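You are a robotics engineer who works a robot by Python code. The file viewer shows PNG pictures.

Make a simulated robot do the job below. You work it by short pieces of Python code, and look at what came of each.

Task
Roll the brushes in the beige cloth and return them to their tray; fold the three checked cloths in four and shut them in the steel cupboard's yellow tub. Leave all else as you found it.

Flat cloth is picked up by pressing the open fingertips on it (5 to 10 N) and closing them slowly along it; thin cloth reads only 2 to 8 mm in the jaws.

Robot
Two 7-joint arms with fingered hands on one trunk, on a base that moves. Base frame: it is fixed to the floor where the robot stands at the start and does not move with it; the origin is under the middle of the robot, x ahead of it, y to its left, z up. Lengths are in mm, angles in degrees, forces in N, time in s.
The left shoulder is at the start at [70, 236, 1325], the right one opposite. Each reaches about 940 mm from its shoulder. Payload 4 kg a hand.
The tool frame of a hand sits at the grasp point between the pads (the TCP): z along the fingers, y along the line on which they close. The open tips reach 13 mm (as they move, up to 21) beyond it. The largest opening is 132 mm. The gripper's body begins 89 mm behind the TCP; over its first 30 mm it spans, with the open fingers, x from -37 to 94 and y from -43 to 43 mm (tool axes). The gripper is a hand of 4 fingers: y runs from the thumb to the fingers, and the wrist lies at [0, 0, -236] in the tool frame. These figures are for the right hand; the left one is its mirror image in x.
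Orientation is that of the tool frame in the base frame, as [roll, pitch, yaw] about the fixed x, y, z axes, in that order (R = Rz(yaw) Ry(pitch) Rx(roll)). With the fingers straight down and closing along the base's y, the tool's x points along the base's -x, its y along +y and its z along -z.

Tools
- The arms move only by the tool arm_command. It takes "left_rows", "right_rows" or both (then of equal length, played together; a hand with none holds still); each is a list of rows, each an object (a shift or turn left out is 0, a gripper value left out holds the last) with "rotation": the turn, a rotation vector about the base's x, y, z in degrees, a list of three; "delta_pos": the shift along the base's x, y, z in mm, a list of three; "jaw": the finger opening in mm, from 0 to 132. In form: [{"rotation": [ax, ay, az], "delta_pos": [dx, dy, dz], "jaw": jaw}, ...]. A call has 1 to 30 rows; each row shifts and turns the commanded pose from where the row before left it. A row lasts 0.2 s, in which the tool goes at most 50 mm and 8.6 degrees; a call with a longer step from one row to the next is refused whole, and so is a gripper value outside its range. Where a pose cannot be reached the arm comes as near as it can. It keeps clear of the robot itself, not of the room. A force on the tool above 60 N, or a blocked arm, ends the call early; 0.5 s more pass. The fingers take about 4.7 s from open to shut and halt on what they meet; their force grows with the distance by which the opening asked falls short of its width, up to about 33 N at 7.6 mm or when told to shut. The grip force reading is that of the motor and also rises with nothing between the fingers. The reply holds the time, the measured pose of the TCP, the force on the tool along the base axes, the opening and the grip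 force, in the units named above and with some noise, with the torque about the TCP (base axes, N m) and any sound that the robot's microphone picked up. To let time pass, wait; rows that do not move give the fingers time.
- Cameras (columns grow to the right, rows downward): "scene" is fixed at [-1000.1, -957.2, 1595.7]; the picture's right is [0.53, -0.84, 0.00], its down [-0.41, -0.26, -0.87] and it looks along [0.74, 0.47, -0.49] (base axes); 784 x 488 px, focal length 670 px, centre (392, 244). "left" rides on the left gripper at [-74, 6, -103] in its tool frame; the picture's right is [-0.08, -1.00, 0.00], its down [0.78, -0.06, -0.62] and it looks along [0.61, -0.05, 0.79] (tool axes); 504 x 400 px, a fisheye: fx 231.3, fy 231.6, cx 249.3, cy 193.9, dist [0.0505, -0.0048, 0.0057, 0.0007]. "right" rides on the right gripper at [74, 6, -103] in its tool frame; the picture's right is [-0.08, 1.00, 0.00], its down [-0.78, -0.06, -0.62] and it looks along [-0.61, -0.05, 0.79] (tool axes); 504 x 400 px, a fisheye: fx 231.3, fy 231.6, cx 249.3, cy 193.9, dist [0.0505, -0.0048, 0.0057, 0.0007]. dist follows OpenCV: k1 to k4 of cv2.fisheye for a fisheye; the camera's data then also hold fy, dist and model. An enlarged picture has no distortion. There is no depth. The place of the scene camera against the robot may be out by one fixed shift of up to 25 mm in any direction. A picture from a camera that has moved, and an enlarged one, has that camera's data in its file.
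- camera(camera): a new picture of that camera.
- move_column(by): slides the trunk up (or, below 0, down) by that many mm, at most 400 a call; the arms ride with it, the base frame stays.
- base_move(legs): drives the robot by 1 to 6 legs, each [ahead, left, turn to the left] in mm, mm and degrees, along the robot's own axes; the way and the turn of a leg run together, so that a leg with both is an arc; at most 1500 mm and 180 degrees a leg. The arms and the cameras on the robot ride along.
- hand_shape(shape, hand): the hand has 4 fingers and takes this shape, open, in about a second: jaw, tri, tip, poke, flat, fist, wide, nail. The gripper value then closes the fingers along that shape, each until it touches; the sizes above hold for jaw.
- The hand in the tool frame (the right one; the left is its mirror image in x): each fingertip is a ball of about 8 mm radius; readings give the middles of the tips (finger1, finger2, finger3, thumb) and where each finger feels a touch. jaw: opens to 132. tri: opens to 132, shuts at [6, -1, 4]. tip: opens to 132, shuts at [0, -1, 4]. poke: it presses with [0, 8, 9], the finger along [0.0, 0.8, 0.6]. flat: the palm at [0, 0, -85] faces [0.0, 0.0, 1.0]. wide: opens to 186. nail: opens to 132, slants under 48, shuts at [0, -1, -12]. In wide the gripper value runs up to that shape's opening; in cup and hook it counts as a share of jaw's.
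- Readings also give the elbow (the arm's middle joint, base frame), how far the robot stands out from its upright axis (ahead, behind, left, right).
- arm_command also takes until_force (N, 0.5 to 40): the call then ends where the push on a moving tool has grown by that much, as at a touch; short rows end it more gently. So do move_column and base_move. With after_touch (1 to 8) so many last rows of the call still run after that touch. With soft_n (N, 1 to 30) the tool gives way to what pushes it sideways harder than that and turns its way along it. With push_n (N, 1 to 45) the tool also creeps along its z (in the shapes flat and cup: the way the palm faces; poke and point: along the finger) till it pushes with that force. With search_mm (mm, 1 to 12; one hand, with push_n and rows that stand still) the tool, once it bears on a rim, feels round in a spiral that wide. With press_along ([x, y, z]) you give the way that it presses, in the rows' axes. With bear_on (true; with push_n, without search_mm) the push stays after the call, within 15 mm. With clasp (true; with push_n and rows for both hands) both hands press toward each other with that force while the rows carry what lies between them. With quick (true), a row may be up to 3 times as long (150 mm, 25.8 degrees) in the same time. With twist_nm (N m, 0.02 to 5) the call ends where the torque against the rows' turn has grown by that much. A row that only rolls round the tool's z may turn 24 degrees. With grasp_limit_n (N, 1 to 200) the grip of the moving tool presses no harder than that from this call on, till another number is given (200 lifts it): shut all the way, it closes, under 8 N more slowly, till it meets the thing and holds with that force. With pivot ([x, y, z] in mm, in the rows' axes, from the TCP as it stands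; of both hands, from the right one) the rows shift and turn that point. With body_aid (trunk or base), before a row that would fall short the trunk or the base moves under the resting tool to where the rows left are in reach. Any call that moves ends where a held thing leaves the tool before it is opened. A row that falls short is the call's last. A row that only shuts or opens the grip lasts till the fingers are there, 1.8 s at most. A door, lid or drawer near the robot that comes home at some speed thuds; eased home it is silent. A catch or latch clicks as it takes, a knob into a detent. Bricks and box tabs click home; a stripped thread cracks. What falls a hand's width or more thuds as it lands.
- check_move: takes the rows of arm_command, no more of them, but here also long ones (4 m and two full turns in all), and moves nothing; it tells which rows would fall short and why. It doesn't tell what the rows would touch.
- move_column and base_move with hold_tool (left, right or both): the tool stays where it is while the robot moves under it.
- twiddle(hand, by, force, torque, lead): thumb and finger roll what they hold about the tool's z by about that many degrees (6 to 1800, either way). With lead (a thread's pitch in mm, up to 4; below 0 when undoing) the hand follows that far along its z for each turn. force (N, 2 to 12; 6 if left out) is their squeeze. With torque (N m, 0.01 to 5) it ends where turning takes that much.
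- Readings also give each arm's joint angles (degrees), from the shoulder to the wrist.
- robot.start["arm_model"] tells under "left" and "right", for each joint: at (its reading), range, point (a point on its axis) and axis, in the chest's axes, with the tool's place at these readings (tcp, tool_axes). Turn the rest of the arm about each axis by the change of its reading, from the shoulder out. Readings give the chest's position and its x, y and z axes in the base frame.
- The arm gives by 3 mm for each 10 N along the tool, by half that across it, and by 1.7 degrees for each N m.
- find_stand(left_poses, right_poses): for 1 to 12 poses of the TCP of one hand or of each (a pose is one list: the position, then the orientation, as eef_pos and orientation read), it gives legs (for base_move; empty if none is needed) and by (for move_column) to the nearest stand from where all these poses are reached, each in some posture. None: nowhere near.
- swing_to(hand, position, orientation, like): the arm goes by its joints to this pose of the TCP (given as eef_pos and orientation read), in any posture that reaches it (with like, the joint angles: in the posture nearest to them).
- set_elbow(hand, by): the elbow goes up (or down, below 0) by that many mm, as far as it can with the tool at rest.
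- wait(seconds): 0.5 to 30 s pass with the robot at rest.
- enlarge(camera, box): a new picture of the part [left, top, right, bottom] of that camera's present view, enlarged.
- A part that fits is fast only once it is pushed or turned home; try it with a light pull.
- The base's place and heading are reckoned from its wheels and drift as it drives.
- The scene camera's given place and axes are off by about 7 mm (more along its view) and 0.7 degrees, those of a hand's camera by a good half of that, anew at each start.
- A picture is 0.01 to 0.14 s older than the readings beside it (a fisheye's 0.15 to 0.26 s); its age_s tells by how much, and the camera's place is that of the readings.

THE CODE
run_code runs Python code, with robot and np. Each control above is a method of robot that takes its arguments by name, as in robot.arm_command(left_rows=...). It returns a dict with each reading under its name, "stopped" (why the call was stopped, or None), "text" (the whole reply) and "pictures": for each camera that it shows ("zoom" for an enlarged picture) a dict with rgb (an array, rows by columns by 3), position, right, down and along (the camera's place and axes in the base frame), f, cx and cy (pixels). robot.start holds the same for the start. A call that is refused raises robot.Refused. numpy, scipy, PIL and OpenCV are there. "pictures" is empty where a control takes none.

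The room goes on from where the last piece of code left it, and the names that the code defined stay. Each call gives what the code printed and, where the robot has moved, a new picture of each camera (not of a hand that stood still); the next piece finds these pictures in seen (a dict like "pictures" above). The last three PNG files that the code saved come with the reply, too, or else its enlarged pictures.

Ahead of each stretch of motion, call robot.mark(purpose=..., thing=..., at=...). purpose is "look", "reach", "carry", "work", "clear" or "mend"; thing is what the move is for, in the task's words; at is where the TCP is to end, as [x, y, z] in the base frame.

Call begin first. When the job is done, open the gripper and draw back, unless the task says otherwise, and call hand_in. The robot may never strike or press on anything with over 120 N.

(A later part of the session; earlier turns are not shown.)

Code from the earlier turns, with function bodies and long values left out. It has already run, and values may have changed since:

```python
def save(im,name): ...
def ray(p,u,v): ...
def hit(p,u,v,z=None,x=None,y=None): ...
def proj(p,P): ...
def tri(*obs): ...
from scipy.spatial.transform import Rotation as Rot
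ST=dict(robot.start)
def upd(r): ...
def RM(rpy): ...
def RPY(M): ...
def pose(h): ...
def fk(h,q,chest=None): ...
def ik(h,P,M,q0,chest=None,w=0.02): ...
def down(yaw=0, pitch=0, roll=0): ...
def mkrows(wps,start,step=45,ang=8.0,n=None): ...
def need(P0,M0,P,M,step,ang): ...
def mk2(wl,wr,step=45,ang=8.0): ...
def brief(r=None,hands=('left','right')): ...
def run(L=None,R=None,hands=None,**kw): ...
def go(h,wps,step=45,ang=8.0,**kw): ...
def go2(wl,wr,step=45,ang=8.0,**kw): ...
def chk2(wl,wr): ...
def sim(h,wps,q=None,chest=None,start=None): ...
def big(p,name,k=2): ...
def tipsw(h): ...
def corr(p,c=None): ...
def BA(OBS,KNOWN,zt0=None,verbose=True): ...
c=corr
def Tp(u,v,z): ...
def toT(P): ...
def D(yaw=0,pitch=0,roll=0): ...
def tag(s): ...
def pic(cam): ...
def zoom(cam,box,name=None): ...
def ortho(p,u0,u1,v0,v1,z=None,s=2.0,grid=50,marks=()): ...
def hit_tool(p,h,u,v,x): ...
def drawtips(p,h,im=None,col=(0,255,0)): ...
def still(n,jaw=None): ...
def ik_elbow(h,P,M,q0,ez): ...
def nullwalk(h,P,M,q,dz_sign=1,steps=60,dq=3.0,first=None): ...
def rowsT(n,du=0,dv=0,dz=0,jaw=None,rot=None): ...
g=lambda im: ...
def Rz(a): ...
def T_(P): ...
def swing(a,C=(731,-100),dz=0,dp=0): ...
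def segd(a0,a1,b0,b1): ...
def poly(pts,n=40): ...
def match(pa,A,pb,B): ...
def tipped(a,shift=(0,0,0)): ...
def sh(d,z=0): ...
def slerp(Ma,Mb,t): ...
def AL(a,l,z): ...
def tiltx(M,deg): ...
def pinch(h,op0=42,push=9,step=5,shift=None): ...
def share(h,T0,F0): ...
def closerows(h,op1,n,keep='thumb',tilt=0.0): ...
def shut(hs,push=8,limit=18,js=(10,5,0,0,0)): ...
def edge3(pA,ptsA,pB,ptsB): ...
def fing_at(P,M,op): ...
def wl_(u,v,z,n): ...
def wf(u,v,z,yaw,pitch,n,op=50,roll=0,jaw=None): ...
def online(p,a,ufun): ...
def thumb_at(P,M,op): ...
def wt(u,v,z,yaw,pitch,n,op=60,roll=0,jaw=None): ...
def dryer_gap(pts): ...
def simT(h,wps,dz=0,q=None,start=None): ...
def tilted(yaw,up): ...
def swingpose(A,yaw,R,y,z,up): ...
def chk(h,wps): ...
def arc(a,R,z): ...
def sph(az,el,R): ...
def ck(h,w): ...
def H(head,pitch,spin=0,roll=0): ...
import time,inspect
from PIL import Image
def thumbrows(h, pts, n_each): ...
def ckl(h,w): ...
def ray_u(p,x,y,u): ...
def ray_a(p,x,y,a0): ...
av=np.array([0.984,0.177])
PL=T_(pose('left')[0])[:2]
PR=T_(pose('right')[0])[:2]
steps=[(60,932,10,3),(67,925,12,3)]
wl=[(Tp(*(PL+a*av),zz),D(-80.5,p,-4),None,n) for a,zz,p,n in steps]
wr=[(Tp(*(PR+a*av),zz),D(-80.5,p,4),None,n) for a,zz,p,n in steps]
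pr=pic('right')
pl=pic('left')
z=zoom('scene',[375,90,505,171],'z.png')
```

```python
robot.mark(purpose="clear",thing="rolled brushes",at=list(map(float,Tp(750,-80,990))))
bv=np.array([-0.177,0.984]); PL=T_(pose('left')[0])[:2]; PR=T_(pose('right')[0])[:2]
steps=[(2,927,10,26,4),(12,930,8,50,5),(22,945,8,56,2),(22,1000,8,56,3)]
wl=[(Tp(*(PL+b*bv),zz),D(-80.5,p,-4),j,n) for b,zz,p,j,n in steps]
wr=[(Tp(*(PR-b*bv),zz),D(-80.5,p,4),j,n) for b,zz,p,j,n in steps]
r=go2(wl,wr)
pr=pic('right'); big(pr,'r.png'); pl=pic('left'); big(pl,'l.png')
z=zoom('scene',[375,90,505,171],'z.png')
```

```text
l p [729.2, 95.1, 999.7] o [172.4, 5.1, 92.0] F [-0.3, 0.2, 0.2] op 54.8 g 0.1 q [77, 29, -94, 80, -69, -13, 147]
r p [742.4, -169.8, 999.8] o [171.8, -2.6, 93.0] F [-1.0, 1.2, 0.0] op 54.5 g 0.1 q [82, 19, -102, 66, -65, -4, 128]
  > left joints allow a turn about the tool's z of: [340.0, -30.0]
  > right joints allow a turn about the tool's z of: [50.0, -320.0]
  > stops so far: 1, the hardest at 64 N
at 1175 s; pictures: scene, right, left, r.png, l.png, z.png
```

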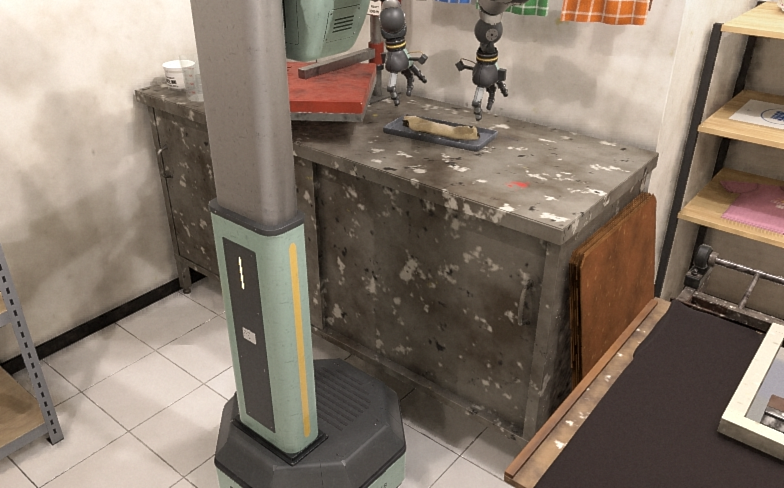

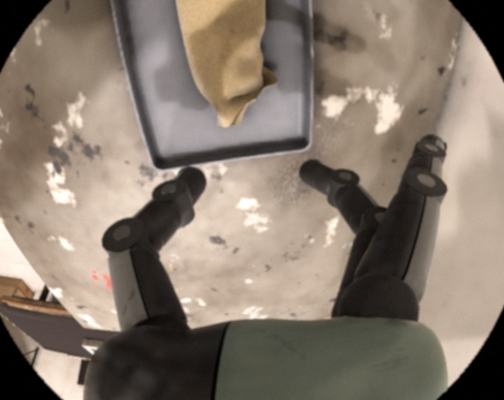

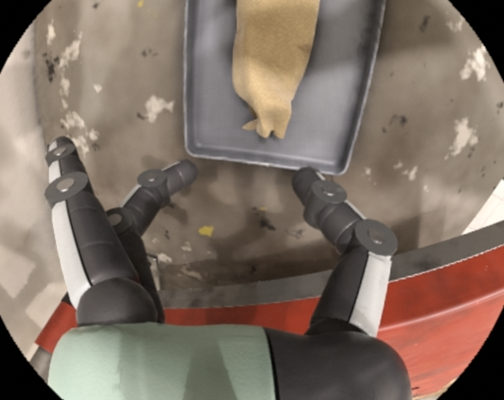

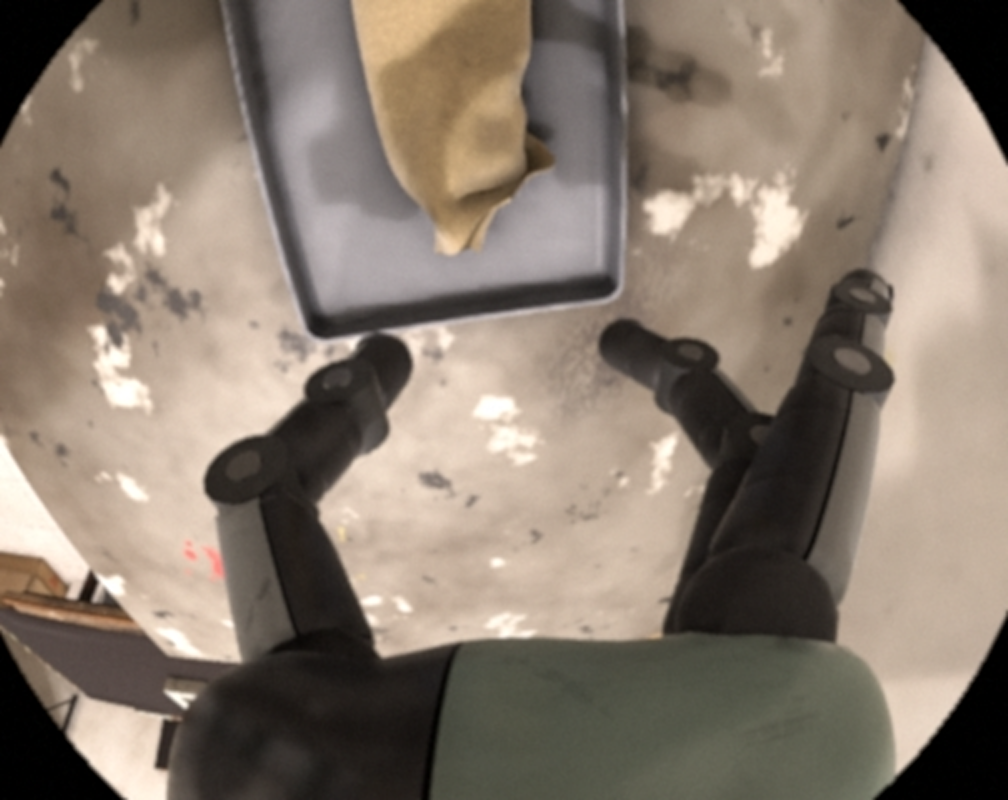

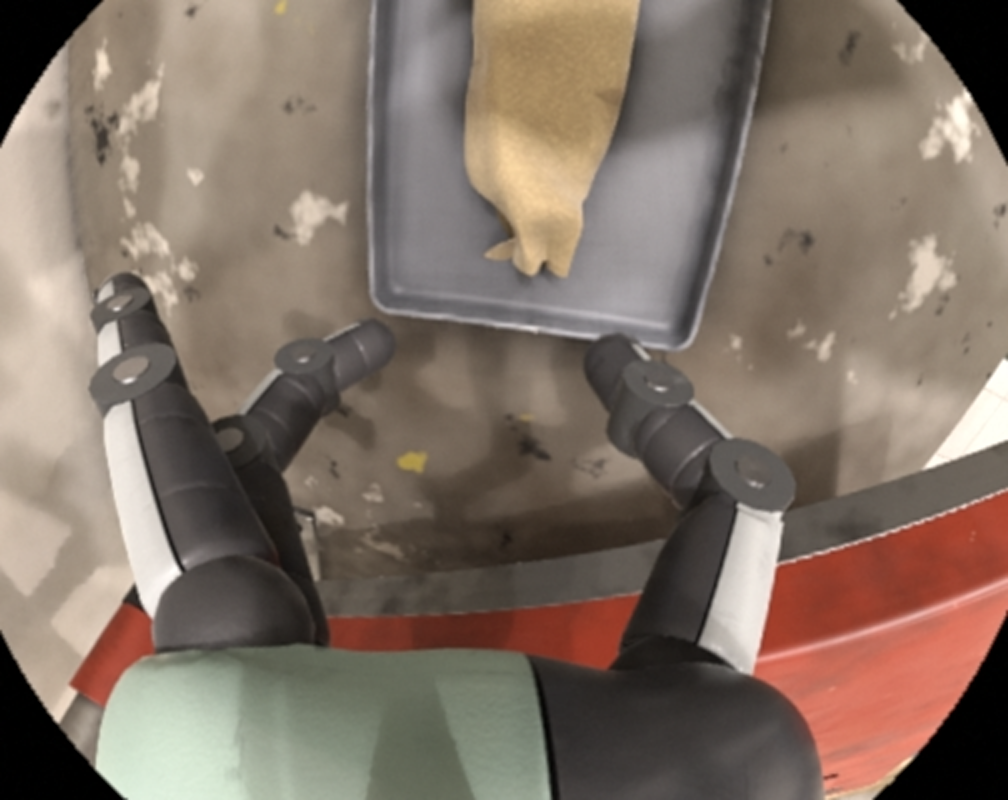

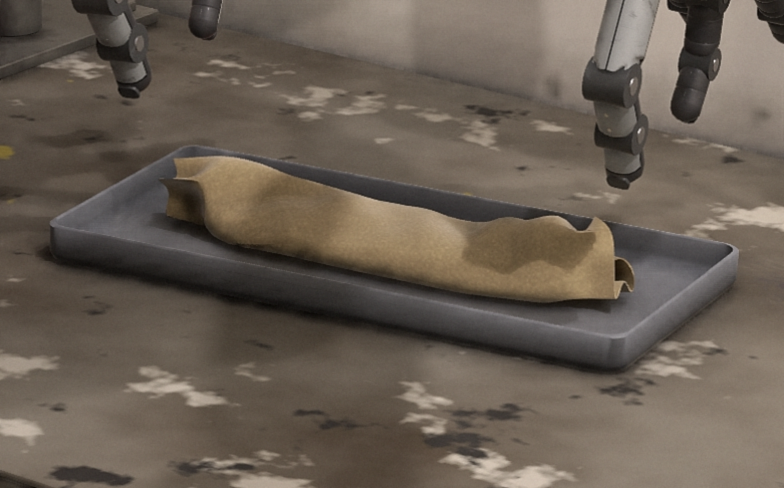

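```python
p0=robot.start['pictures']['scene']
ps=pic('scene')
a=Image.fromarray(p0['rgb']).crop((350,90,510,165)).resize((960,450),Image.LANCZOS)
b=Image.fromarray(ps['rgb']).crop((350,90,510,165)).resize((960,450),Image.LANCZOS)
im=Image.new('RGB',(960,900)); im.paste(a,(0,0)); im.paste(b,(0,450)); im.save('cmp.png')
print('now',[T_(hit(c(z),*p,z=921)) for p in [(50,222),(622,338),(741,248),(186,144)]])
print('hand cams',[T_(hit(c(pr),*p,z=921)) for p in [(155,169),(312,149)]],[T_(hit(c(pl),*p,z=921)) for p in [(186,155),(346,176)]])
```

```text
now [array([638.8, 189.6, 921. ]), array([ 686.1, -122. ,  921. ]), array([829. , -99.9, 921. ]), array([779.9, 212.9, 921. ])]
hand cams [array([ 683.7, -113.4,  921. ]), array([828.1, -91.4, 921. ])] [array([773.6, 219. , 921. ]), array([625.4, 193.8, 921. ])]
at 1175 s; pictures: cmp.png
```

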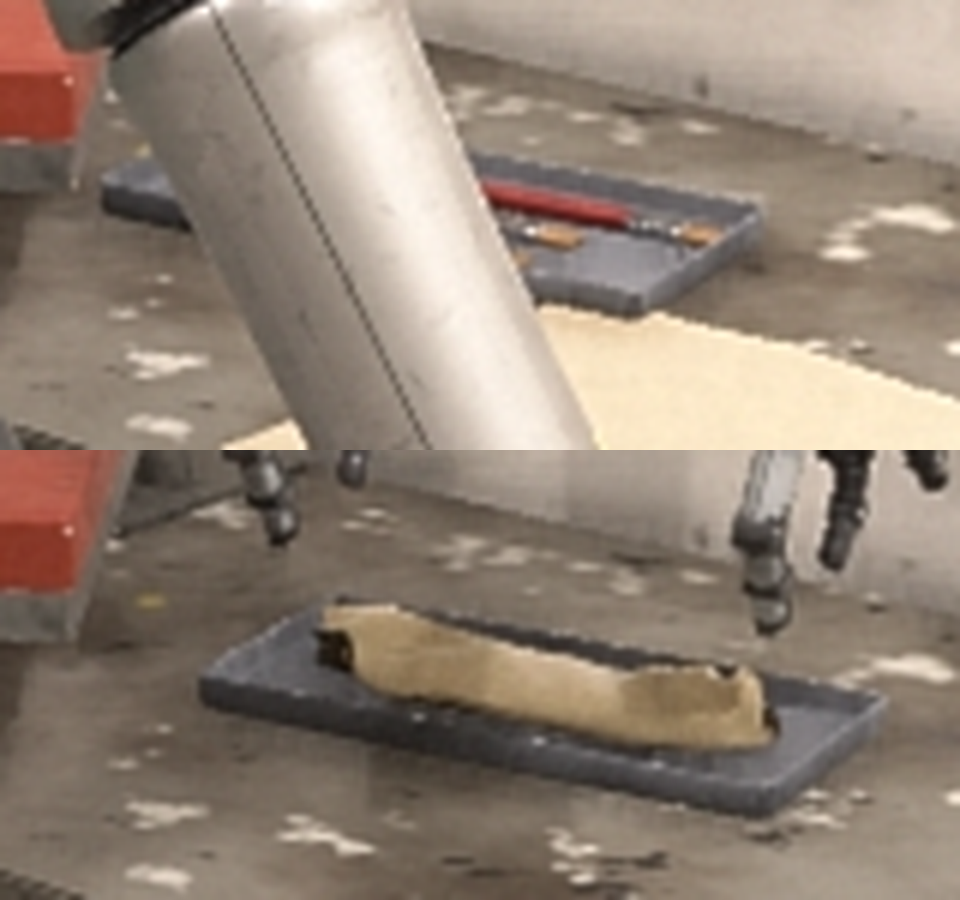

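```python
f=lambda x,y: T_(hit(c(ps),350+x/6,90+y/6,z=921))
o=[f(101,178),f(643,297),f(766,203)]; n_=[f(199,230),f(770,345),f(888,250)]
for x,y in zip(o,n_): print(x,y,x-y)
robot.mark(purpose="reach",thing="tray",at=list(map(float,Tp(663,-5,920))))
r=upd(robot.hand_shape(shape='jaw',hand='right')); r=upd(robot.hand_shape(shape='jaw',hand='left'))
wl=[(Tp(690,190,1075),D(-80,18,-4),60,7),(Tp(600,250,1150),D(-80,40,-4),40,9)]
wr=[(Tp(700,-40,1005),D(-80,4,4),60,7),(Tp(663,-5,965),D(-80,0,0),22,9)]
print(chk2(wl,wr)['text'][:60]); simT('left',wl); simT('right',wr)
```

```text
[657.4 271.9 921. ] [628.5 181.2 921. ] [28.9 90.7  0. ]
[692.1 -45.9 921. ] [ 677.2 -128.2  921. ] [14.9 82.3  0. ]
[846.1 -17.  921. ] [ 825.3 -102.4  921. ] [20.8 85.4  0. ]
every row is in reach
left fingertips at the last pose, as now bent (base frame): [[687.0, 158.0, 1197.0], [686.0, 181.0, 1191.0], [688.0, 204.0, 1189.0], [572.0, 169.0, 1101.0]]
right fingertips at the last pose, as now bent (base frame): [[731.0, -57.0, 961.0], [732.0, -80.0, 961.0], [733.0, -103.0, 961.0], [582.0, -88.0, 962.0]]
every row is in reach
left fingertips at the last pose, as n
[ 690.  190. 1075.] [ 82.  38. -91. 101. -72. -22. 158.] 0.0 0.0 elbow [ 464.  461. 1404.] [379, 257]
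[ 600.  250. 1150.] [ 83.  61. -92. 140. -71. -46. 168.] 0.0 0.0 elbow [ 368.  559. 1421.] [398, 290]
[ 700.  -40. 1005.] [  81.   19. -100.   75.  -70.   -6.  137.] 0.0 0.0 elbow [ 518. -281. 1392.] [543, 337]
[663.  -5. 965.] [  78.   10. -102.   70.  -72.   -6.  141.] 0.0 0.0 elbow [ 521. -231. 1368.] [494, 270]
at 1176 s; pictures: scene, right, left
```

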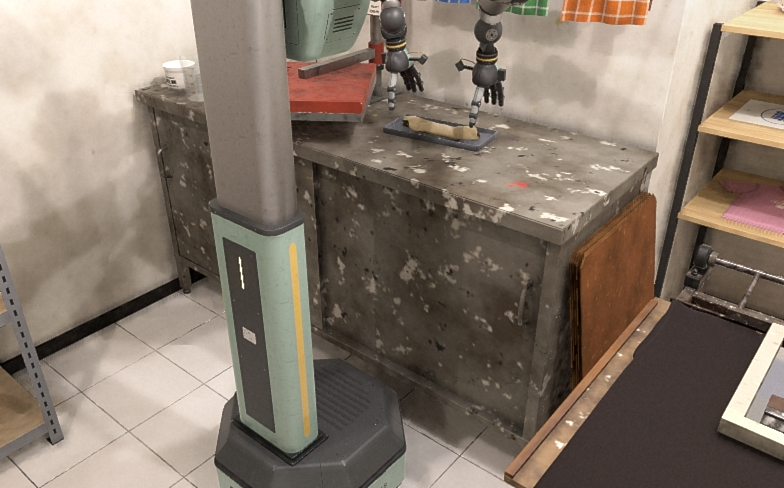

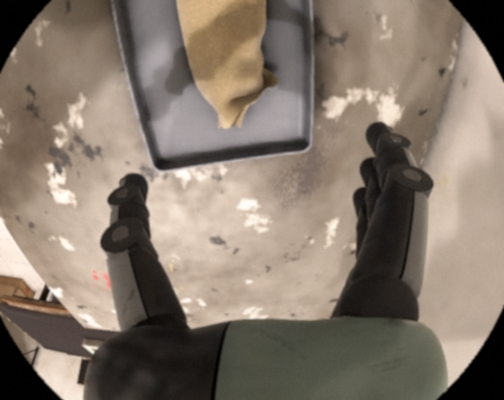

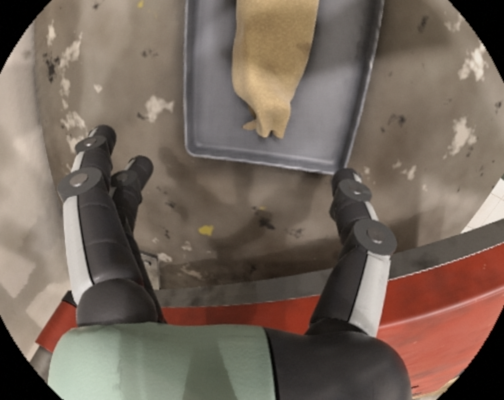

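```python
wl=[(Tp(712,185,1075),D(-82,14,-2),60,7),(Tp(712,200,1135),D(-84,28,-2),40,10)]
wr=[(Tp(700,-40,1005),D(-80,4,4),60,7),(Tp(663,-5,962),D(-80,0,0),22,10)]
print(chk2(wl,wr)['text'][:30])
r=go2(wl,wr)
for h in ['right']: print(T_(pose(h)[0]),[np.round(T_(t)) for t in tipsw(h)])
pr=pic('right'); save(ortho(pr,600,780,-100,100,z=921,s=4,grid=20),'o1.png')
```

```text
every row is in reach
left fingertips at the last pose, as now bent (base frame): [[798.0, 89.0, 1168.0], [798.0, 112.0, 1164.0], [800.0, 135.0, 1164.0], [668.0, 112.0, 1097.0]]
right fingertips at the last pose, as now bent (base frame): [[730.0, -57.0, 958.0], [731.0, -80.0, 958.0], [733.0, -103.0, 958.0], [581.0, -89.0, 959.0]]
every row is in reach
left fin
l p [730.7, 112.8, 1135.4] o [152.3, 4.9, 87.7] F [-0.4, 0.3, 0.5] op 38.8 g 0.1 q [86, 41, -90, 108, -74, -28, 159]
r p [657.3, -84.0, 962.4] o [179.6, -0.1, 93.0] F [-0.7, 1.5, 0.1] op 22.0 g 0.2 q [78, 10, -102, 71, -72, -7, 141]
  > left joints allow a turn about the tool's z of: [350.0, -10.0]
  > right joints allow a turn about the tool's z of: [40.0, -340.0]
  > stops so far: 1, the hardest at 64 N
[662.6  -4.4 962.4] [array([678.,  22., 958.]), array([682.,  -1., 958.]), array([686., -24., 956.]), array([642.,  -8., 960.])]
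at 1181 s; pictures: scene, right, left, o1.png
```

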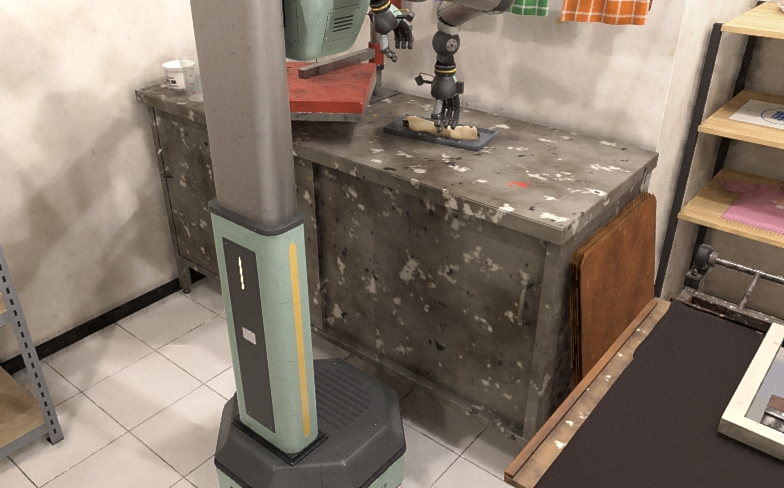

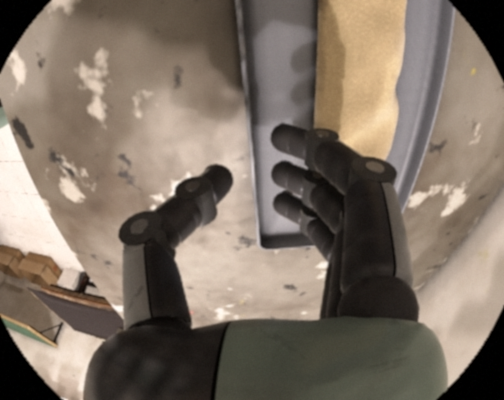

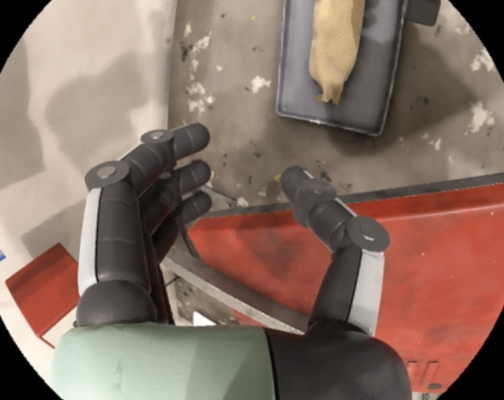

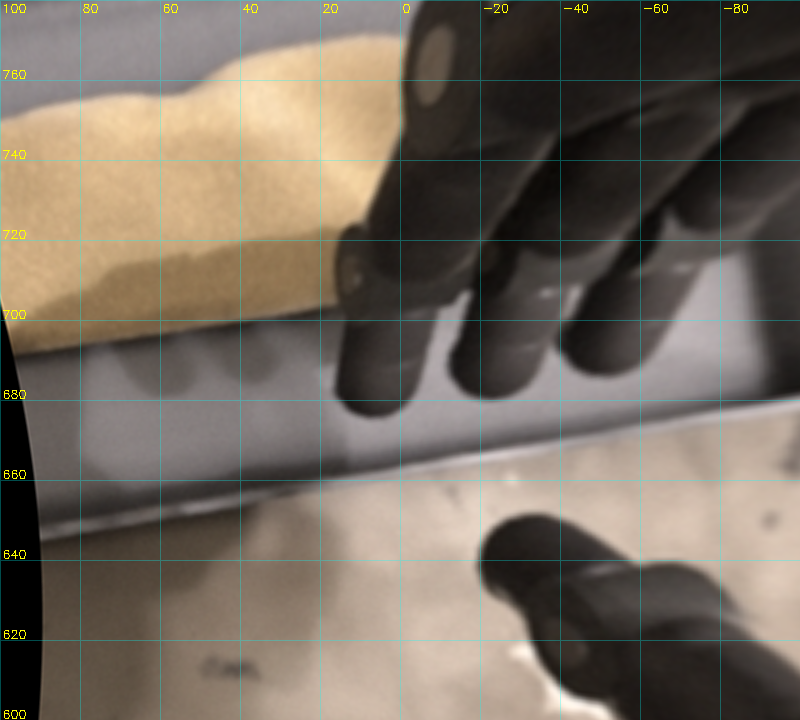

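```python
r=go('right',[(Tp(664,-5,935),D(-80,0,0),16,2),(Tp(664,-5,920.5),D(-80,0,0),12,3)])
r=run(R=still(2,0),grasp_limit_n=18)
robot.mark(purpose="carry",thing="tray",at=list(map(float,Tp(684,80,920.5))))
r=go('right',[(Tp(684,80,920.8),D(-82,0,0),None,8)])
ps=pic('scene'); pl=pic('left')
a=Image.fromarray(p0['rgb']).crop((350,90,510,165)).resize((960,450),Image.LANCZOS)
b=Image.fromarray(ps['rgb']).crop((350,90,510,165)).resize((960,450),Image.LANCZOS)
im=Image.new('RGB',(960,900)); im.paste(a,(0,0)); im.paste(b,(0,450)); im.save('cmp.png')
```

```text
r p [658.3, -85.0, 920.6] o [-179.9, 0.2, 93.0] F [-1.0, 1.2, -0.3] op 14.5 g 9.1 q [74, 8, -104, 64, -68, -7, 137]
  > right joints allow a turn about the tool's z of: [50.0, -330.0]
  > stops so far: 1, the hardest at 64 N
r p [658.1, -85.2, 920.4] o [-179.9, 0.1, 93.0] F [-1.4, 1.5, -0.2] op 0.0 g 17.7 q [74, 8, -104, 64, -68, -8, 137]
  > right joints allow a turn about the tool's z of: [50.0, -330.0]
  > stops so far: 1, the hardest at 64 N
r p [689.1, -3.3, 921.2] o [-179.8, 0.1, 91.3] F [-0.7, 1.9, -0.3] op 0.0 g 18.6 q [69, -10, -94, 34, -72, -12, 126]
  > right joints allow a turn about the tool's z of: [110.0, -10.0]
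  > stops so far: 1, the hardest at 64 N
at 1187 s; pictures: scene, right, cmp.png
```

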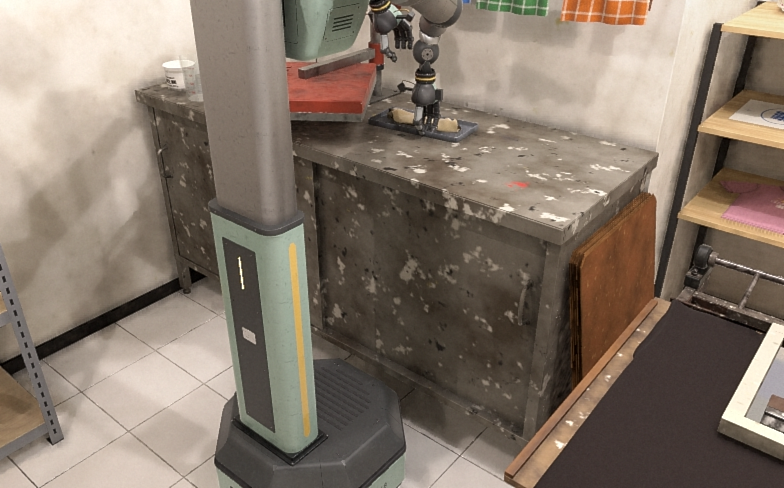

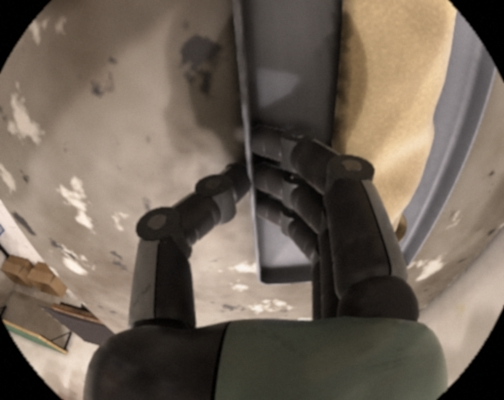

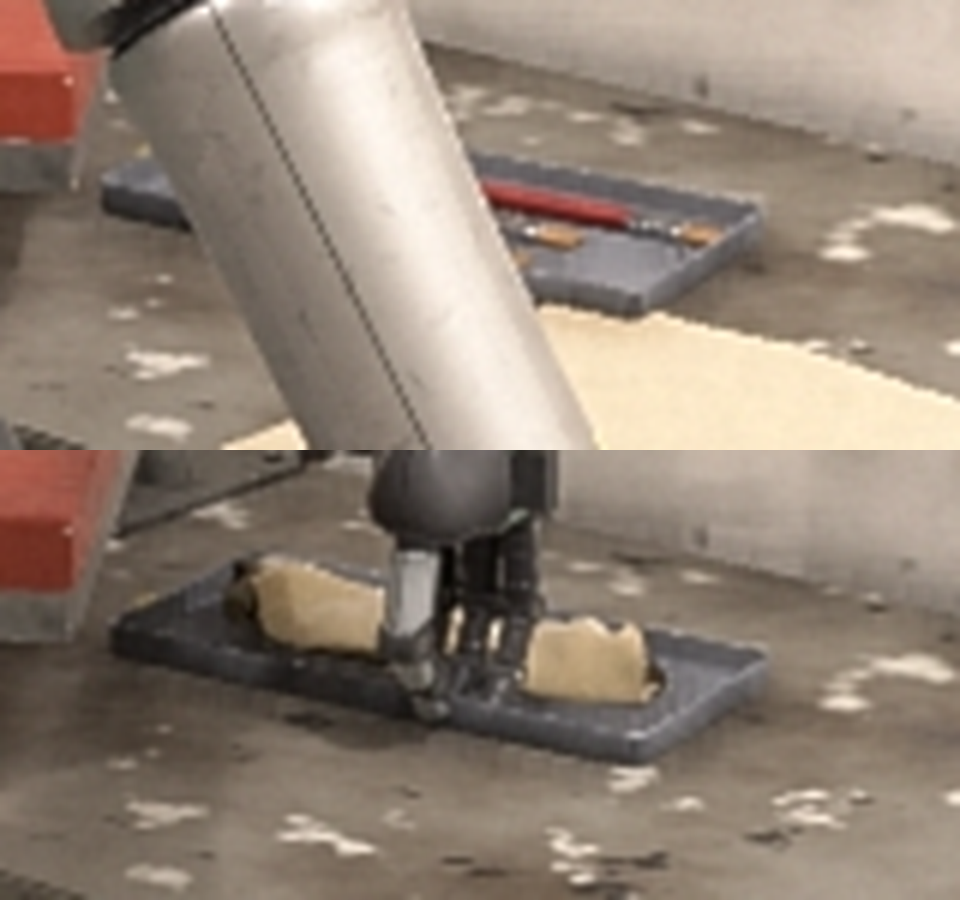

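```python
robot.mark(purpose="clear",thing="tray",at=list(map(float,Tp(660,0,1040))))
w=[(Tp(684,80,921),D(-82,0,0),16,3),(Tp(682,78,965),D(-82,0,0),20,2),(Tp(660,-10,1040),D(-70,20,0),30,4)]
print(ck('right',w))
r=go('right',w)
z=zoom('scene',[470,240,600,400],'z.png')
z2=zoom('scene',[130,90,430,400],'z2.png')
z3=zoom('scene',[355,90,505,171],'z3.png')
```

```text
every row is in reach
r p [653.4, -88.6, 1040.0] o [161.0, 6.7, 101.8] F [-0.9, 1.2, 0.4] op 29.5 g 0.1 q [84, 18, -103, 99, -73, -27, 150]
  > right joints allow a turn about the tool's z of: [30.0, -340.0]
  > stops so far: 1, the hardest at 64 N
at 1191 s; pictures: scene, right, z.png, z2.png, z3.png
```

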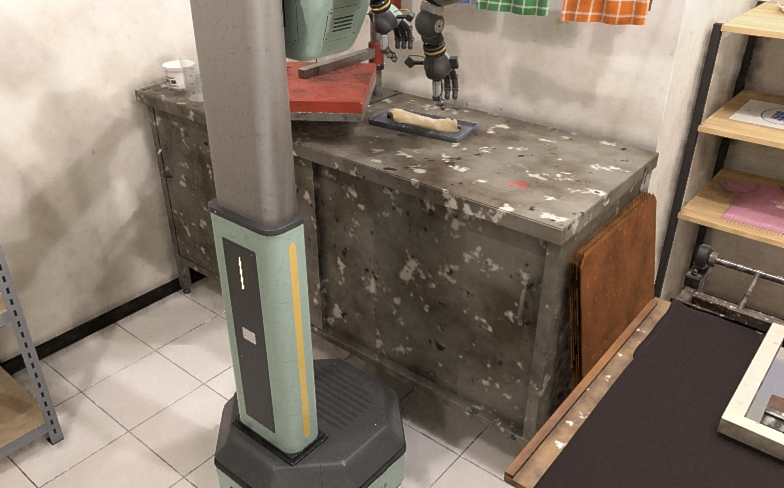

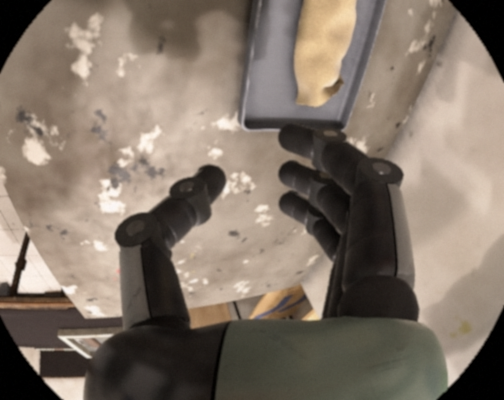

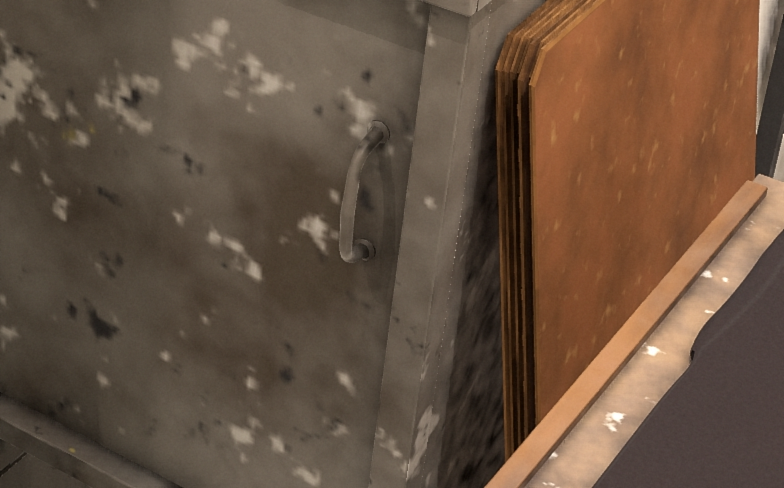

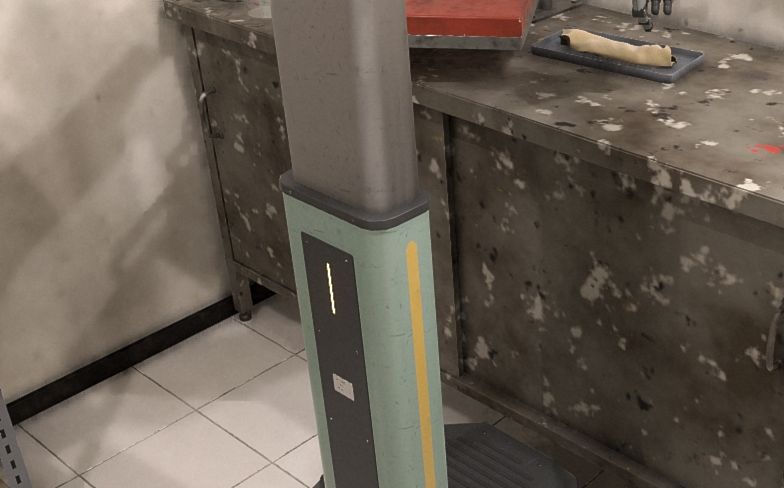

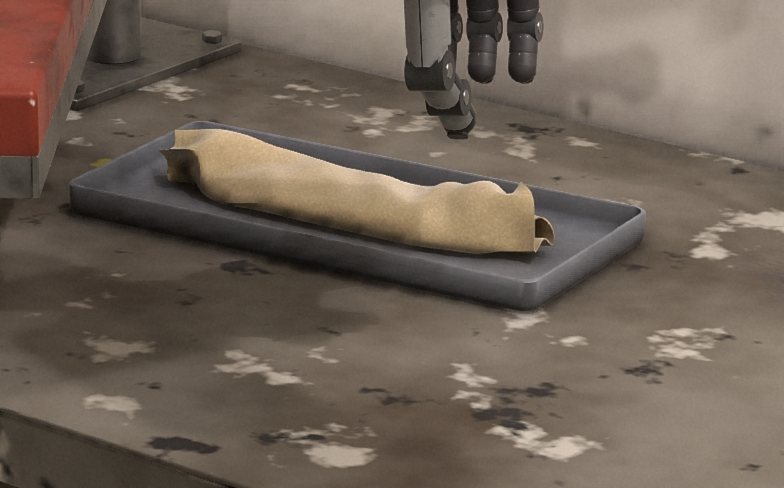

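```python
zr=zoom('right',[0,220,150,400],'zr.png')
zs=zoom('scene',[480,230,784,488],'zs.png')
def ray_uu(p,x,y,u):
    a=T_(hit(c(p),x,y,z=500)); b=T_(hit(c(p),x,y,z=900)); t=(u-a[0])/(b[0]-a[0]); return np.round(a+t*(b-a),1)
print('roses',[ray_uu(z,*p,478) for p in [(378,133),(363,250)]])
for uu in (440,448,455): print('bar',uu,[ray_uu(z,*p,uu) for p in [(360,160),(349,205),(346,245)]])
print('post',[ray_uu(z,*p,440) for p in [(430,20),(395,280),(372,480),(470,20),(435,280)]])
for zz in (750,800,850,900,950): print(zz,[T_(hit(c(pic('scene')),*p,z=zz)) for p in [(507,475),(657,298)]])
```

```text
roses [array([ 478. , -431.4,  687.2]), array([ 478. , -430.9,  567.2])]
bar 440 [array([ 440. , -436.4,  681.7]), array([ 440. , -431.4,  634.8]), array([ 440. , -432.9,  594.6])]
bar 448 [array([ 448. , -432.5,  676.1]), array([ 448. , -427.5,  628.8]), array([ 448. , -429. ,  588.4])]
bar 455 [array([ 455. , -429.2,  671.1]), array([ 455. , -424.1,  623.6]), array([ 455. , -425.6,  582.9])]
post [array([ 440. , -481.1,  830. ]), array([ 440. , -480.9,  580.8]), array([ 440. , -484.3,  363.4]), array([ 440. , -513.4,  841.6]), array([ 440. , -515.5,  597.3])]
750 [array([-148.8, -728.3,  750. ]), array([ 517. , -729.3,  750. ])]
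800 [array([-190.3, -748. ,  800. ]), array([ 436.6, -748.9,  800. ])]
850 [array([-231.9, -767.6,  850. ]), array([ 356.3, -768.5,  850. ])]
900 [array([-273.4, -787.2,  900. ]), array([ 276. , -788.1,  900. ])]
950 [array([-314.9, -807. ,  950. ]), array([ 195.6, -807.6,  950. ])]
at 1191 s; pictures: zr.png, zs.png
```

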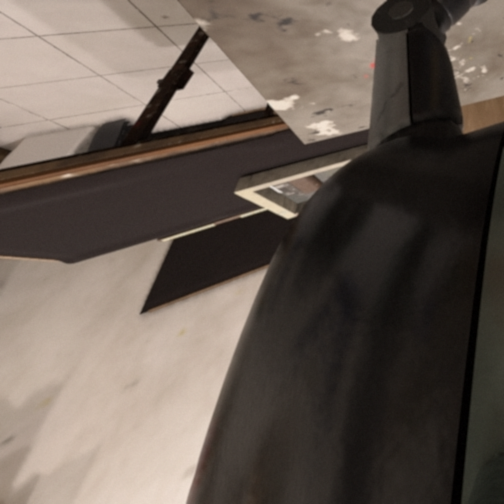

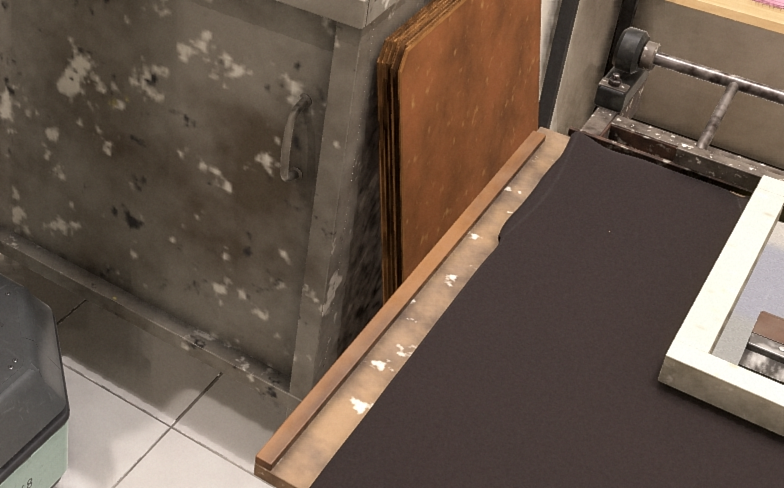

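```python
robot.mark(purpose="reach",thing="steel cupboard's door handle",at=list(map(float,Tp(443,-431,628))))
r=upd(robot.base_move(legs=[[-192,-90,0]])); brief(r)
print([l for l in r['text'].split('\n') if l.startswith(('stands','robot x','chest','trunk'))], T_(np.array(ST['chest position'])) if 'chest position' in ST else [k for k in ST])
print(T_(pose('left')[0]),T_(pose('right')[0]))
wr=[(Tp(420,-250,1045),H(-5,45,-35),50,4),(Tp(350,-415,1030),H(-12,72,0),60,4)]
wl=[(Tp(430,120,1150),H(0,50,-45),40,4),(Tp(310,200,1110),H(0,65,0),40,4)]
print(ckl('right',wr)); simT('right',wr); print(ckl('left',wl)); simT('left',wl)
```

```text
l p [527.1, 46.8, 1136.4] o [152.2, 4.9, 87.9] F [-0.6, 0.6, 0.1] op 38.8 g 0.1 q [86, 41, -90, 108, -74, -28, 159]
r p [451.5, -154.6, 1041.0] o [160.9, 6.7, 101.9] F [-0.9, 1.2, 0.4] op 29.5 g 0.0 q [84, 18, -103, 99, -73, -27, 150]
  > stops so far: 1, the hardest at 64 N
['trunk travel left (down, up): [-929.0, 11.0]', 'robot x, y, heading: [-94.0, -51.5, -6.4]', 'stands out: [650.0, 290.0, 510.0, 380.0]', 'chest position: [-89.5, -49.9, 1449.9]', 'chest axes: [[0.9944, -0.1059, -0.0027], [0.1059, 0.9944, 0.0], [0.0027, -0.0003, 1.0]]'] [ -82.9  -60.3 1449.9]
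[ 517.7  109.8 1136.4] [ 466.8  -99.2 1041. ]
every row is in reach
[ 420. -250. 1045.] [  90.   37. -128.  127.  -59.  -66.  125.] 0.2 0.1 elbow [ 285. -477. 1433.] [744, 472]
[ 350. -415. 1030.] [  76.   45. -145.  122.  -72. -113.  122.] 7.0 2.2 elbow [ 234. -525. 1363.] [757, 612]
left hand would fall short: row 1, 2, 3, 4 (row 1: joint 5, 7 at its end (1 is at the shoulder); short by 9.0 mm and 4.0 degrees; the last pose is in reach with the trunk moved by -500.0 mm; with body_aid the robot looks for a place from which the rows are in reach)
[ 430.  120. 1150.] [  3.  11.  -4. 137. -73. -85. 128.] 1.0 0.3 elbow [  30.  242. 1110.] [333, 310]
[ 310.  200. 1110.] [ 11.  65. -93. 142.  82. -31. 105.] 13.2 1.3 elbow [   9.  479. 1277.] [411, 320]
at 1193 s; pictures: scene, right, left
```

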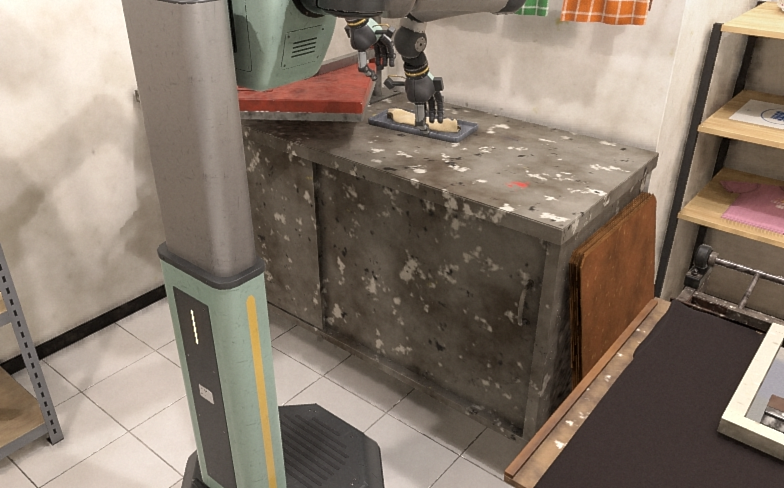

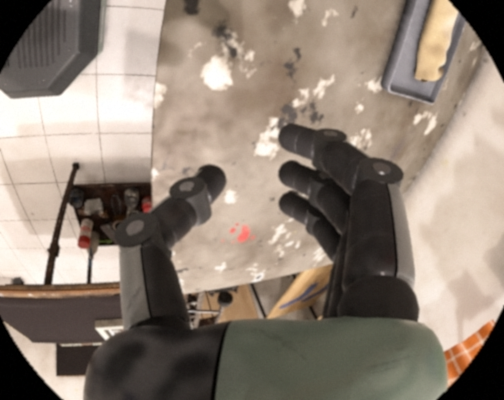

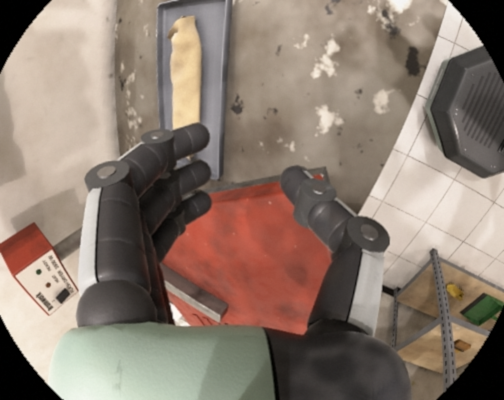

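```python
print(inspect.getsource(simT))
QN=[-7.56,34.26,-21.67,97.39,-64.38,-58.56,0.26]
def rpy(M): return [float(x) for x in Rot.from_matrix(M).as_euler('xyz',degrees=True)]
def swing(h,P,M,like=None):
    kw={} if like is None else {'like':[float(x) for x in like]}
    r=upd(robot.swing_to(hand=h,position=[float(x) for x in P],orientation=rpy(M),**kw)); brief(r,[h]); return r
print(rpy(pose('right')[1]),ST['right_orientation'])
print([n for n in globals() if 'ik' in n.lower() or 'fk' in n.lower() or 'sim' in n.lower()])
```

```text
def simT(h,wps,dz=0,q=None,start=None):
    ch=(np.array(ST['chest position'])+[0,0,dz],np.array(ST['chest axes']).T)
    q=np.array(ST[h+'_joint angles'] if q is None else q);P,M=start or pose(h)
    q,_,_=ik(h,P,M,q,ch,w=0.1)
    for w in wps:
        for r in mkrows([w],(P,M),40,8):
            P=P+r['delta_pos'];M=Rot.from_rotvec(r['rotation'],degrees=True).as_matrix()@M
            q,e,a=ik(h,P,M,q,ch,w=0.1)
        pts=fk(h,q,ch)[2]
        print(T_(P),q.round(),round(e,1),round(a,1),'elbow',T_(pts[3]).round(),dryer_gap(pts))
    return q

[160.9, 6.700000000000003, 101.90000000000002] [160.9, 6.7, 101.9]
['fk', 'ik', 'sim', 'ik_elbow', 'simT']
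at 1193 s; pictures: none, as the robot has not moved
```

```python
def chest(dz=0,d=(0,0)): return (np.array(ST['chest position'])+Tp(d[0],d[1],dz),np.array(ST['chest axes']).T)
def solve(h,P,M,q0=None,dz=0,d=(0,0),w=0.02):
    q=np.array(QN if q0 is None else q0,float)
    for k in range(3): q,e,a=ik(h,P,M,q,chest(dz,d),w=w)
    pts=fk(h,q,chest(dz,d))[2]
    print(h,T_(P),q.round(),round(e,1),round(a,1),'elbow',T_(pts[3]).round(),'wrist',T_(pts[5]).round()); return q
qr=solve('right',Tp(350,-412,1030),H(-12,72,0))
ql=solve('left',Tp(320,200,1030),H(0,60,0))
simT('right',[(Tp(443,-431,628),H(-12,72,0),None),(Tp(443,-200,628),H(-12,72,0),None),(Tp(443,100,628),H(10,72,0),None)],dz=-400,q=qr,start=(Tp(350,-412,630),H(-12,72,0)))
```

```text
right [ 350. -412. 1030.] [-42.   6.   8. 125.   8. -13. -79.] 0.0 0.0 elbow [-221. -338. 1175.] wrist [ 130. -365. 1103.]
left [ 320.  200. 1030.] [-41. -18.  18. 134. -25. -30.  89.] 0.0 0.0 elbow [-215.   77. 1180.] wrist [ 115.  200. 1148.]
[ 443. -431.  628.] [-26.   9.   8. 115.   6. -20. -77.] 0.0 0.0 elbow [-134. -357.  730.] [659, 678]
[ 443. -200.  628.] [ -25.  -15.  -18.  112.   28.  -10. -110.] 0.0 0.0 elbow [-125. -198.  735.] [659, 521]
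[443. 100. 628.] [ -11.  -21.  -44.   86.   38.   -7. -110.] 0.0 0.0 elbow [ -52. -150.  735.] [647, 431]
at 1193 s; pictures: none, as the robot has not moved
```

```python
print(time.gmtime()[3:5])
MR=H(-12,72,180)
qr=solve('right',Tp(345,-410,1030),MR,q0=[-30,30,-10,125,10,-20,100])
ql=solve('left',Tp(320,215,1040),H(0,60,0),q0=[-30,25,-15,130,0,-30,90])
wl=[(Tp(400,110,1135),D(-84,24,-2),40,4)]
wr=[(Tp(400,-200,1045),D(-70,24,0),50,4)]
print(chk2(wl,wr)['text'][:30]); simT('left',wl); simT('right',wr)
```

```text
(2, 44)
right [ 345. -410. 1030.] [-44.  20.  -3. 125.  23. -13. 106.] 0.0 0.0 elbow [-214. -413. 1193.] wrist [ 125. -363. 1103.]
left [ 320.  215. 1040.] [-46.  21.  -3. 136.   9. -30. 104.] 0.0 0.0 elbow [-232.  294. 1201.] wrist [ 115.  215. 1158.]
left hand would fall short: row 4 (row 4: joint 5, 7 at its end (1 is at the shoulder); short by 21.0 mm and 1.0 degrees; another posture of the arm reaches the last pose; with body_aid the robot looks for a place from which the rows are in reach)
left fingertips at the last pose, as now bent (base frame): [[438.0, 38.0, 1143.0], [440.0, 61.0, 1141.0], [441.0, 84.0, 1139.0], [386.0, 62.0, 1119.0]]
right fingertips at the last pose, as now bent (base frame): [[392.0, -219.0, 1045.0], [397.0, -241.0, 1049.0], [401.0, -264.0, 1052.0], [353.0, -252.0, 1031.0]]
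left hand would fall short: ro
[ 400.  110. 1135.] [ 83.  48. -86. 128. -82. -27. 170.] 10.9 2.7 elbow [ 232.  418. 1418.] [391, 337]
[ 400. -200. 1045.] [  85.   37. -107.  122.  -73.  -38.  154.] 0.0 0.0 elbow [ 285. -474. 1414.] [736, 442]
at 1193 s; pictures: scene
```

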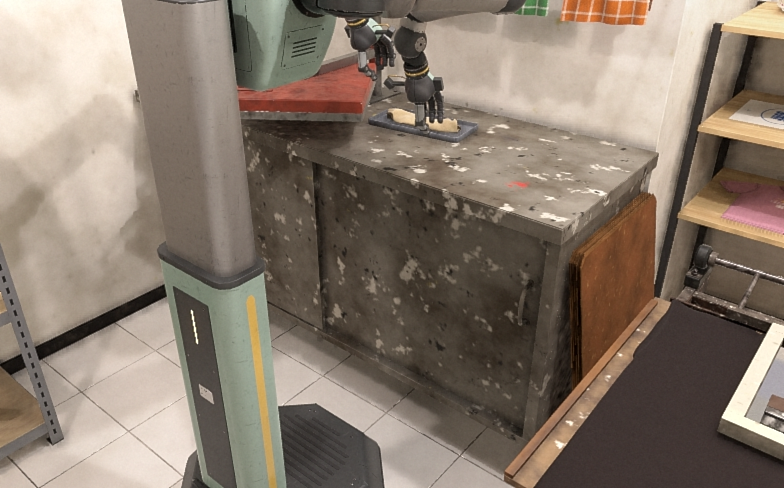

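```python
def jpath(h,q1,q0=None):
    q0=np.array(ST[h+'_joint angles'] if q0 is None else q0)
    for t in np.linspace(0,1,7):
        P,M,pts=fk(h,q0+(np.array(q1)-q0)*t)
        print(T_(P).round(),'wrist',T_(pts[5]).round(),'elbow',T_(pts[3]).round())
jpath('right',qr); print(); jpath('left',ql)
```

```text
[ 465.  -98. 1042.] wrist [ 383.  -98. 1264.] elbow [ 326. -370. 1411.]
[ 349.   70. 1028.] wrist [ 325.  -48. 1231.] elbow [ 293. -371. 1298.]
[ 313.  160. 1096.] wrist [ 295.  -39. 1222.] elbow [ 222. -375. 1205.]
[ 363.  144. 1152.] wrist [ 286.  -74. 1204.] elbow [ 124. -382. 1141.]
[ 433.   19. 1138.] wrist [ 269. -149. 1165.] elbow [   8. -392. 1116.]
[ 438. -183. 1071.] wrist [ 217. -252. 1120.] elbow [-110. -402. 1134.]
[ 345. -410. 1030.] wrist [ 125. -363. 1103.] elbow [-214. -413. 1193.]

[ 517.  112. 1138.] wrist [ 405.  120. 1346.] elbow [ 262.  385. 1432.]
[ 444.  -40. 1093.] wrist [ 360.   62. 1288.] elbow [ 248.  368. 1329.]
[ 391. -135. 1110.] wrist [ 315.   34. 1256.] elbow [ 194.  352. 1236.]
[ 384. -152. 1143.] wrist [ 280.   40. 1234.] elbow [ 107.  336. 1166.]
[ 402.  -87. 1143.] wrist [ 245.   78. 1208.] elbow [  -4.  322. 1133.]
[ 395.   46. 1096.] wrist [ 194.  140. 1176.] elbow [-123.  308. 1144.]
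[ 320.  215. 1040.] wrist [ 115.  215. 1158.] elbow [-232.  294. 1201.]
at 1193 s; pictures: none, as the robot has not moved
```

```python
wl=[(Tp(450,130,1130),D(-92,24,-2),40,6)]
wr=[(Tp(400,-370,1045),D(-80,28,0),56,6)]
t=chk2(wl,wr)['text']; print(t[:200])
r=go2(wl,wr)
r=swing('right',Tp(345,-410,1030),MR,like=qr)
r=swing('left',Tp(320,215,1040),H(0,60,0),like=ql)
for h in ['left','right']: print(T_(pose(h)[0]),[np.round(T_(t)) for t in tipsw(h)], T_(np.array(ST[h+'_elbow'])) if h+'_elbow' in ST else '')
```

```text
every row is in reach
left fingertips at the last pose, as now bent (base frame): [[487.0, 49.0, 1137.0], [491.0, 71.0, 1135.0], [495.0, 94.0, 1135.0], [438.0, 80.0, 1114.0]]
right fingertips at the last pose, as now bent (base frame): [[375.0, -391.0, 1049.0], [376.0, -414.0, 1051.0], [377.0, -437.0, 1053.0], [333.0, -417.0, 1029.0]]
every row is in reach
left fingertips at the last pose, as now bent (base frame): [[487.0, 49.0, 1137.0], [491.0, 71.0, 1135.0], [495.0, 94.0, 1135.0], [438.0, 80.0, 1114.0]]
right fingertips at the l
l p [463.5, 75.0, 1130.4] o [156.1, 0.9, 80.6] F [-0.3, 0.0, 0.3] op 38.8 g 0.0 q [93, 46, -99, 120, -74, -24, 159]
r p [353.2, -415.5, 1044.5] o [152.4, 4.7, 92.0] F [-0.3, 1.4, 0.4] op 55.0 g 0.0 q [82, 72, -107, 127, -50, -38, 123]
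  > left joints allow a turn about the tool's z of: [340.0, -10.0]
  > right joints allow a turn about the tool's z of: [50.0, -300.0]
  > stops so far: 1, the hardest at 64 N
r p [292.8, -448.0, 1030.3] o [179.4, -72.0, -18.5] F [-1.4, 1.7, 0.2] op 55.0 g 0.1 q [-44, 19, -3, 126, 23, -13, 105]
  > stops so far: 1, the hardest at 64 N
l p [343.1, 175.3, 1039.4] o [179.6, 60.2, 172.7] F [-2.0, 0.9, 0.9] op 38.8 g 0.0 q [-46, 20, -3, 136, 9, -30, 104]
  > stops so far: 1, the hardest at 64 N
[ 319.6  215.2 1039.4] [array([ 336.,  244., 1057.]), array([ 325.,  244., 1036.]), array([ 313.,  243., 1016.]), array([ 323.,  185., 1038.])] [-233.9  292.  1200. ]
[ 344.2 -409.7 1030.6] [array([ 348., -447., 1051.]), array([ 341., -446., 1028.]), array([ 334., -444., 1007.]), array([ 356., -374., 1029.])] [-217.6 -406.2 1190. ]
at 1208 s; pictures: scene, right, left
```

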